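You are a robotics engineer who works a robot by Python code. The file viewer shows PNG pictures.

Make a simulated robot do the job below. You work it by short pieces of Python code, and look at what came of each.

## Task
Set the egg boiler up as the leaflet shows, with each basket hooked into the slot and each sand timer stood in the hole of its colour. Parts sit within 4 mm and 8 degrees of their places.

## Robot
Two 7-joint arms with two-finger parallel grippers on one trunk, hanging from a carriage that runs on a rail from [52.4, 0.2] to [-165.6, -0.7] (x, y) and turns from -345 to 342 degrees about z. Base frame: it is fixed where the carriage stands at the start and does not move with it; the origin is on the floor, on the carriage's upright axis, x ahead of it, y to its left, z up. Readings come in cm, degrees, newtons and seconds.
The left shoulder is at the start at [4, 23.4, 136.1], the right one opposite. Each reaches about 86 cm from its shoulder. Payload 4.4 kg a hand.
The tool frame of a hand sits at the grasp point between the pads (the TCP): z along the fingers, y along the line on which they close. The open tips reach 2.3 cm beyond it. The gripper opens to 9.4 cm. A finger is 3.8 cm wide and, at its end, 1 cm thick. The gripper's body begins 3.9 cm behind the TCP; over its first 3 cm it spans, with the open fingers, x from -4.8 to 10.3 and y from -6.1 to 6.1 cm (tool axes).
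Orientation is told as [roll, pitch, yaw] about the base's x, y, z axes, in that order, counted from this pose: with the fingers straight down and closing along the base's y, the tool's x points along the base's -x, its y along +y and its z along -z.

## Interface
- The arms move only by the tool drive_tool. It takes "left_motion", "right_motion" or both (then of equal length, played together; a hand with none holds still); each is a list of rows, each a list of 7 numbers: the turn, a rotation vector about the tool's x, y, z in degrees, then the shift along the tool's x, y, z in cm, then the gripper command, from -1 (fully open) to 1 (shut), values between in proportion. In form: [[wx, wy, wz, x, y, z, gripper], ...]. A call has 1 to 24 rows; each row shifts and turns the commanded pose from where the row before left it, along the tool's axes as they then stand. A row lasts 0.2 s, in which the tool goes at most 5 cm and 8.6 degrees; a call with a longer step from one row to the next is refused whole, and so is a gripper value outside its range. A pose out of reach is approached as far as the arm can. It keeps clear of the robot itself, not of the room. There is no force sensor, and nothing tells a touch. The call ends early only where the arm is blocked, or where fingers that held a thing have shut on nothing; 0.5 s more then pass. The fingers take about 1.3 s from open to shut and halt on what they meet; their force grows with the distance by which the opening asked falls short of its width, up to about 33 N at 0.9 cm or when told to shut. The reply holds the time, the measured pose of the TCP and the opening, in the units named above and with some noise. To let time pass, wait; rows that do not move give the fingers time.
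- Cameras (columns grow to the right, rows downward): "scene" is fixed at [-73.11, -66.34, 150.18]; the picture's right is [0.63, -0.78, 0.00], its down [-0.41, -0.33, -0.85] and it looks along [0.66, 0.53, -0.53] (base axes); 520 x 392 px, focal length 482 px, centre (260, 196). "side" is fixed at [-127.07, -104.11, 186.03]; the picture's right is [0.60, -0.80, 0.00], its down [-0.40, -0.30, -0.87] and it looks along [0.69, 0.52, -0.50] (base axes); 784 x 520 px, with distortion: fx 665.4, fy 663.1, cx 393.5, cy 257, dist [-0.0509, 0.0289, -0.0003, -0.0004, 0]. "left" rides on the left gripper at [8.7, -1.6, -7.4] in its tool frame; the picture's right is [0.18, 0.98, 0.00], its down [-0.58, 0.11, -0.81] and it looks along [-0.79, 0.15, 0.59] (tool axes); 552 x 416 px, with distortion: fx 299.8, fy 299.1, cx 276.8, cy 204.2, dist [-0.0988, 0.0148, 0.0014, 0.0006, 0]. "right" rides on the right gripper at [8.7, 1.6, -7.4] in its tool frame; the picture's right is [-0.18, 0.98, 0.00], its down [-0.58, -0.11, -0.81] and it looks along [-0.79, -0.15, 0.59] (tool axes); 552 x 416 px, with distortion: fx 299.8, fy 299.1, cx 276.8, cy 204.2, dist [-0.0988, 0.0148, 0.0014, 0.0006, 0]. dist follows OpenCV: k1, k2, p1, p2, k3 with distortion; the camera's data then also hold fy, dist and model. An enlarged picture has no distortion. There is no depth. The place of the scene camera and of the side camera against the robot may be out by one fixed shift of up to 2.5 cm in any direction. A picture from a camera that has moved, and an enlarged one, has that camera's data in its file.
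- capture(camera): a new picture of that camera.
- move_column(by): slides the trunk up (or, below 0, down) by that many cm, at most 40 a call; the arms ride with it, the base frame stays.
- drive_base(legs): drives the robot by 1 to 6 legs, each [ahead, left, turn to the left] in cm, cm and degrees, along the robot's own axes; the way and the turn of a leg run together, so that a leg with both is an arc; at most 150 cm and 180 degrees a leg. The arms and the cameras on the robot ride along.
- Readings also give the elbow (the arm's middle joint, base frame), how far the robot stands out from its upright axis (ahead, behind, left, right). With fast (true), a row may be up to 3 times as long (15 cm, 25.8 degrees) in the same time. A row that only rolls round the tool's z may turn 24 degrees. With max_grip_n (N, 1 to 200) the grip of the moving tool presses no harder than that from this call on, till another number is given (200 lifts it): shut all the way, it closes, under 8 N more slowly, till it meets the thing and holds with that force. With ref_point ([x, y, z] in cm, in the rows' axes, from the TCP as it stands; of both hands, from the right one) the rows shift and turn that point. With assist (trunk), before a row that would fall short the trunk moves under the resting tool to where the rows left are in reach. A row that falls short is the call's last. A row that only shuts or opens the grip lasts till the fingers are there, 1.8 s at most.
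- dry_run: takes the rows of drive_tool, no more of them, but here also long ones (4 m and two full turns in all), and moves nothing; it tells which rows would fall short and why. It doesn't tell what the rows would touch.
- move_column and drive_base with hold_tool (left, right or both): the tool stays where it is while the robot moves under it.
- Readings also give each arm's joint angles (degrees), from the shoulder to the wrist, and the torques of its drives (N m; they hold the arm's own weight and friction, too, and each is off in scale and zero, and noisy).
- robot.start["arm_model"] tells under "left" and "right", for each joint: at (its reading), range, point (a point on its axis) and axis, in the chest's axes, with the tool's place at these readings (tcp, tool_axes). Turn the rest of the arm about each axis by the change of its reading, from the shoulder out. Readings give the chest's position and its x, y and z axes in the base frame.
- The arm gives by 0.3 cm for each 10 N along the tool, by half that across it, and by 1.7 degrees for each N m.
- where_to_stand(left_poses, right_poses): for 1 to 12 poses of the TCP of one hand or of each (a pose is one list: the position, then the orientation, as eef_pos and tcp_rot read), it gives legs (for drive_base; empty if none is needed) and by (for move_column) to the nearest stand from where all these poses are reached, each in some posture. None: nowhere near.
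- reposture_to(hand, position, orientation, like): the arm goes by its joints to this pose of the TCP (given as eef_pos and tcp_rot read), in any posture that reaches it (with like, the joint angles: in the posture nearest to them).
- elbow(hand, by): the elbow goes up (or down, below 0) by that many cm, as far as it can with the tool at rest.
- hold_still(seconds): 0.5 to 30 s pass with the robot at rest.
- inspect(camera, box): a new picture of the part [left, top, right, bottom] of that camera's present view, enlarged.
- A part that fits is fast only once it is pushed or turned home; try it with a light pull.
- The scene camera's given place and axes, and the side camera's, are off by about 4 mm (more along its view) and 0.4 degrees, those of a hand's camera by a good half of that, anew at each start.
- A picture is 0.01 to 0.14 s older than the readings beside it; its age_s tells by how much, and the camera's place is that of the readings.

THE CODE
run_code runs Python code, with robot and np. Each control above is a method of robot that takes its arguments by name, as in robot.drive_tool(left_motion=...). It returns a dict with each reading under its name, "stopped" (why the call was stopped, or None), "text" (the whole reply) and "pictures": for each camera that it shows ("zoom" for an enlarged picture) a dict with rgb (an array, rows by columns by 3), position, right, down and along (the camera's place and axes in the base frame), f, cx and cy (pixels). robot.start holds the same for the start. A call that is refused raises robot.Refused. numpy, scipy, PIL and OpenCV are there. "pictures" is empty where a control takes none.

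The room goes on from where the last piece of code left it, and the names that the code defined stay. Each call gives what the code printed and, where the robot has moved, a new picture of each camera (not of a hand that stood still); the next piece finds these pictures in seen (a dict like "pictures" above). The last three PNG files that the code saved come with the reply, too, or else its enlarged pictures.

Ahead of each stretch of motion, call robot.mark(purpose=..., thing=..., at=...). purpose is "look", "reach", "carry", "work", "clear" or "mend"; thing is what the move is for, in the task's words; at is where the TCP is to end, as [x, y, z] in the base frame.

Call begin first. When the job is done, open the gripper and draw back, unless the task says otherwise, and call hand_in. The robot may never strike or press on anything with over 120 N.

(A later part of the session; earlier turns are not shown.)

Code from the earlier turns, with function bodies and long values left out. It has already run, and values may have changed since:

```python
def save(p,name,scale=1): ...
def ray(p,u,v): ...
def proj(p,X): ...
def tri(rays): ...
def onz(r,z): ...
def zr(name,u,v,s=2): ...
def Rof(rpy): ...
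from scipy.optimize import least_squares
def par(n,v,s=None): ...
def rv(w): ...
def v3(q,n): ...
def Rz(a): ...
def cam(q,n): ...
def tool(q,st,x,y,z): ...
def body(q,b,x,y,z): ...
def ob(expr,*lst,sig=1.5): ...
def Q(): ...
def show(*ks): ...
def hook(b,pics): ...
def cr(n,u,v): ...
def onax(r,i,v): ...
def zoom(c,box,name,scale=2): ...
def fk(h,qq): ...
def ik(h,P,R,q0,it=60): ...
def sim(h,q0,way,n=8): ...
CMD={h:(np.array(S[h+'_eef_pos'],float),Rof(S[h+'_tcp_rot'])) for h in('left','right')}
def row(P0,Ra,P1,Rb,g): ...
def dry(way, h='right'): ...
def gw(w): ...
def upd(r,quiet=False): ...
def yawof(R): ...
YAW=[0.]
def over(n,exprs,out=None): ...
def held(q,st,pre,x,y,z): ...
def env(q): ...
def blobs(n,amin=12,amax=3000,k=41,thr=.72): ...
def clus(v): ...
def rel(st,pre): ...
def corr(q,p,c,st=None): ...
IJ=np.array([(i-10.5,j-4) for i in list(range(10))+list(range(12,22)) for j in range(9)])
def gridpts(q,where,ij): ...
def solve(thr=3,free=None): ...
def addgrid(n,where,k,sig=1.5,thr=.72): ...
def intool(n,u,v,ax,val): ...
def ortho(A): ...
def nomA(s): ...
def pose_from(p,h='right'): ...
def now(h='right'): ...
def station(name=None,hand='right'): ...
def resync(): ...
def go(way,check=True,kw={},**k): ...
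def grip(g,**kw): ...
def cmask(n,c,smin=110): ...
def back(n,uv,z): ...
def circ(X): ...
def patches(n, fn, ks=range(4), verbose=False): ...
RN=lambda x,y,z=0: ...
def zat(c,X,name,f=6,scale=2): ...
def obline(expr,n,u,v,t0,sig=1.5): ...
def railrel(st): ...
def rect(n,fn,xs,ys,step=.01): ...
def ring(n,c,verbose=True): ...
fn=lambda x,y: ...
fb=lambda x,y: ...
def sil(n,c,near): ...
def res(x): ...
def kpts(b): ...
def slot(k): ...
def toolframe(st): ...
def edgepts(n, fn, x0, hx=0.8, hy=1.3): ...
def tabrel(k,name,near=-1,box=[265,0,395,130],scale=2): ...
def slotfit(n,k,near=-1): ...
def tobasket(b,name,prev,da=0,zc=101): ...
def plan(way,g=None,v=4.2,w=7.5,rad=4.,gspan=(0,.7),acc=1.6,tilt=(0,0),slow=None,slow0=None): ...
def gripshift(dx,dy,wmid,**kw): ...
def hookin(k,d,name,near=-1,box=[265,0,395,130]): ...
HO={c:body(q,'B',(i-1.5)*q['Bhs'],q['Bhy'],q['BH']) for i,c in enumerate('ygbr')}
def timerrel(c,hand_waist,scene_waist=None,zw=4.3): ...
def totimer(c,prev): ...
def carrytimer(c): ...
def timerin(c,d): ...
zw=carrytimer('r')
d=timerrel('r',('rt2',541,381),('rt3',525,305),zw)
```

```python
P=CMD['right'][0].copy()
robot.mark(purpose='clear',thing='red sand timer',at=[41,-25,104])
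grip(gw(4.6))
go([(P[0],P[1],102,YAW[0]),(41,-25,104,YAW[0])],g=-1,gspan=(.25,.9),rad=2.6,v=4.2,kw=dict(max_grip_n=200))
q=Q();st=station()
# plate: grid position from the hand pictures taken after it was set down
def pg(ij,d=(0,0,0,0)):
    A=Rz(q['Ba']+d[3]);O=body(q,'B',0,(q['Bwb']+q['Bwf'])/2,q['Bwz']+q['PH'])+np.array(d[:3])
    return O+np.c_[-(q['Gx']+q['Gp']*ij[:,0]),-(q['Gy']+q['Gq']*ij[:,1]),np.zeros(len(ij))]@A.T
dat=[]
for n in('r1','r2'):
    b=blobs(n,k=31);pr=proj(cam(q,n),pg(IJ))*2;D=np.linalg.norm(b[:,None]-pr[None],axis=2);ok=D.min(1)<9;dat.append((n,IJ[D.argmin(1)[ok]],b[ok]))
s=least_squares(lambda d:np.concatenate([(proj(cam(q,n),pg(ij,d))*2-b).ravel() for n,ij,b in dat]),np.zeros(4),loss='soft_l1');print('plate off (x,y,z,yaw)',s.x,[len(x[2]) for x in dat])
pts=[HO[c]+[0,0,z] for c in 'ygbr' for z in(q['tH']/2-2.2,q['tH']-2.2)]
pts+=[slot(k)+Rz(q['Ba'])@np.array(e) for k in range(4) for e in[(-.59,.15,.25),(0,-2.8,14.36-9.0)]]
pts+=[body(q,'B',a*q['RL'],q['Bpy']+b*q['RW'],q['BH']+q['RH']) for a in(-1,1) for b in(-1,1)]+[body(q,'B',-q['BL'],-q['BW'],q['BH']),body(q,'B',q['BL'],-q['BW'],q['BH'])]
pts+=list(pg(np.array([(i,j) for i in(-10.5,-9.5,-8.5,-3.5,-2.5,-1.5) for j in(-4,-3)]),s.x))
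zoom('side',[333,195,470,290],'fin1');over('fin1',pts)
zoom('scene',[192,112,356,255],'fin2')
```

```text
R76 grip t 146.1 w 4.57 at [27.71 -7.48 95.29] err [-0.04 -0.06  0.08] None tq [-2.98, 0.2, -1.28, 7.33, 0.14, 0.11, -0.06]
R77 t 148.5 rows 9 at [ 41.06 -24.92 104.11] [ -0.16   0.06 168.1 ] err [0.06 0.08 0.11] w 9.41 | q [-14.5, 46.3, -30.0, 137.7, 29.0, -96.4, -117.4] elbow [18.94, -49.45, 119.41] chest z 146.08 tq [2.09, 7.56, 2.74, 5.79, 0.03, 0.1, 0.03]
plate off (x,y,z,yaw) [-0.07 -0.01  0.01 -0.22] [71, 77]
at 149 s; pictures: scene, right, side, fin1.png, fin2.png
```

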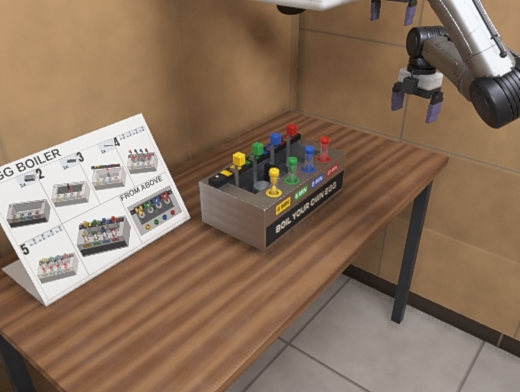

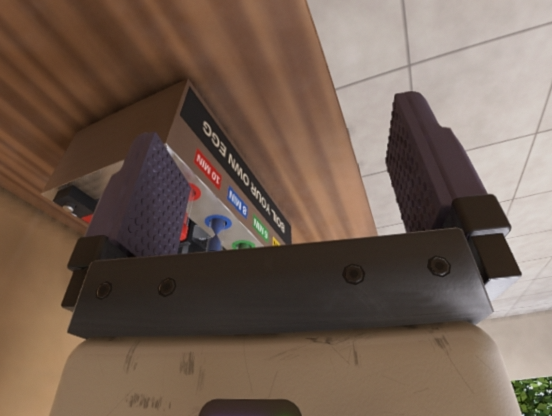

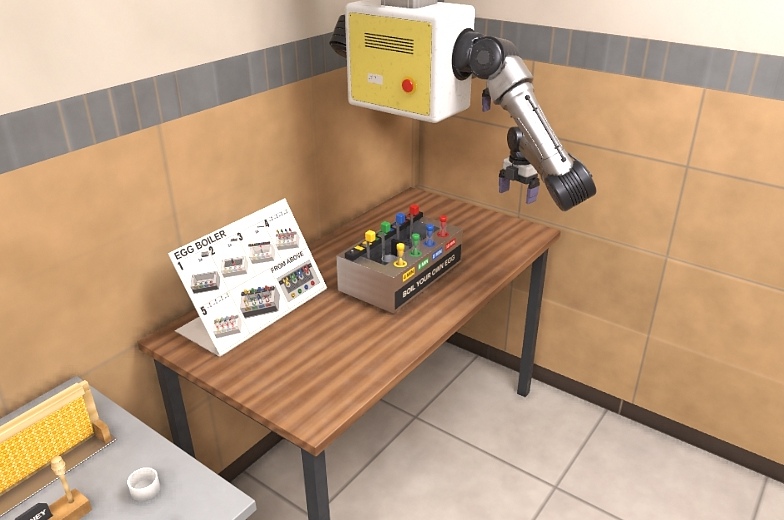

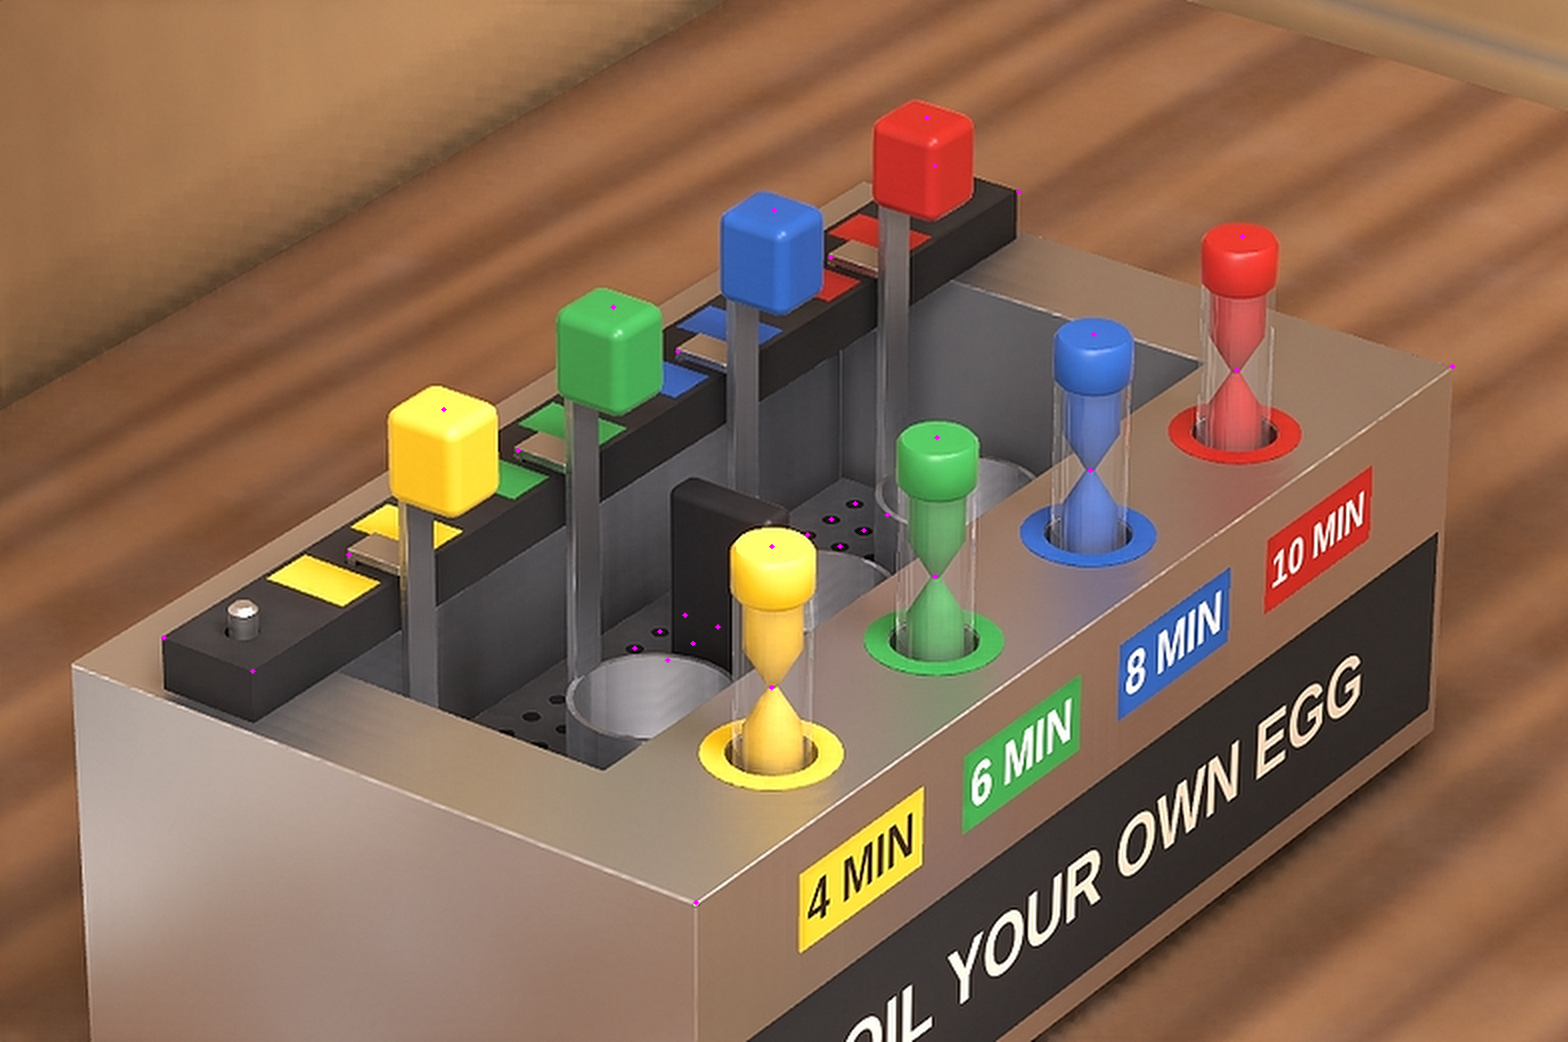

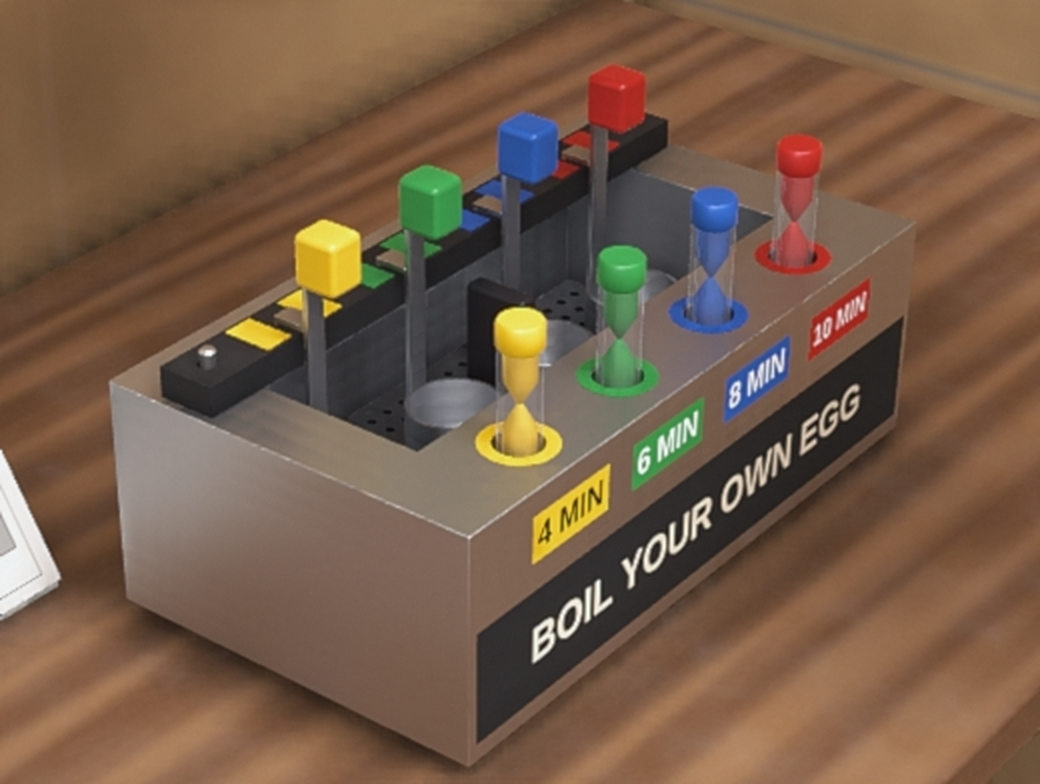

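Request:
hand_in()

```text
Handed in.
```

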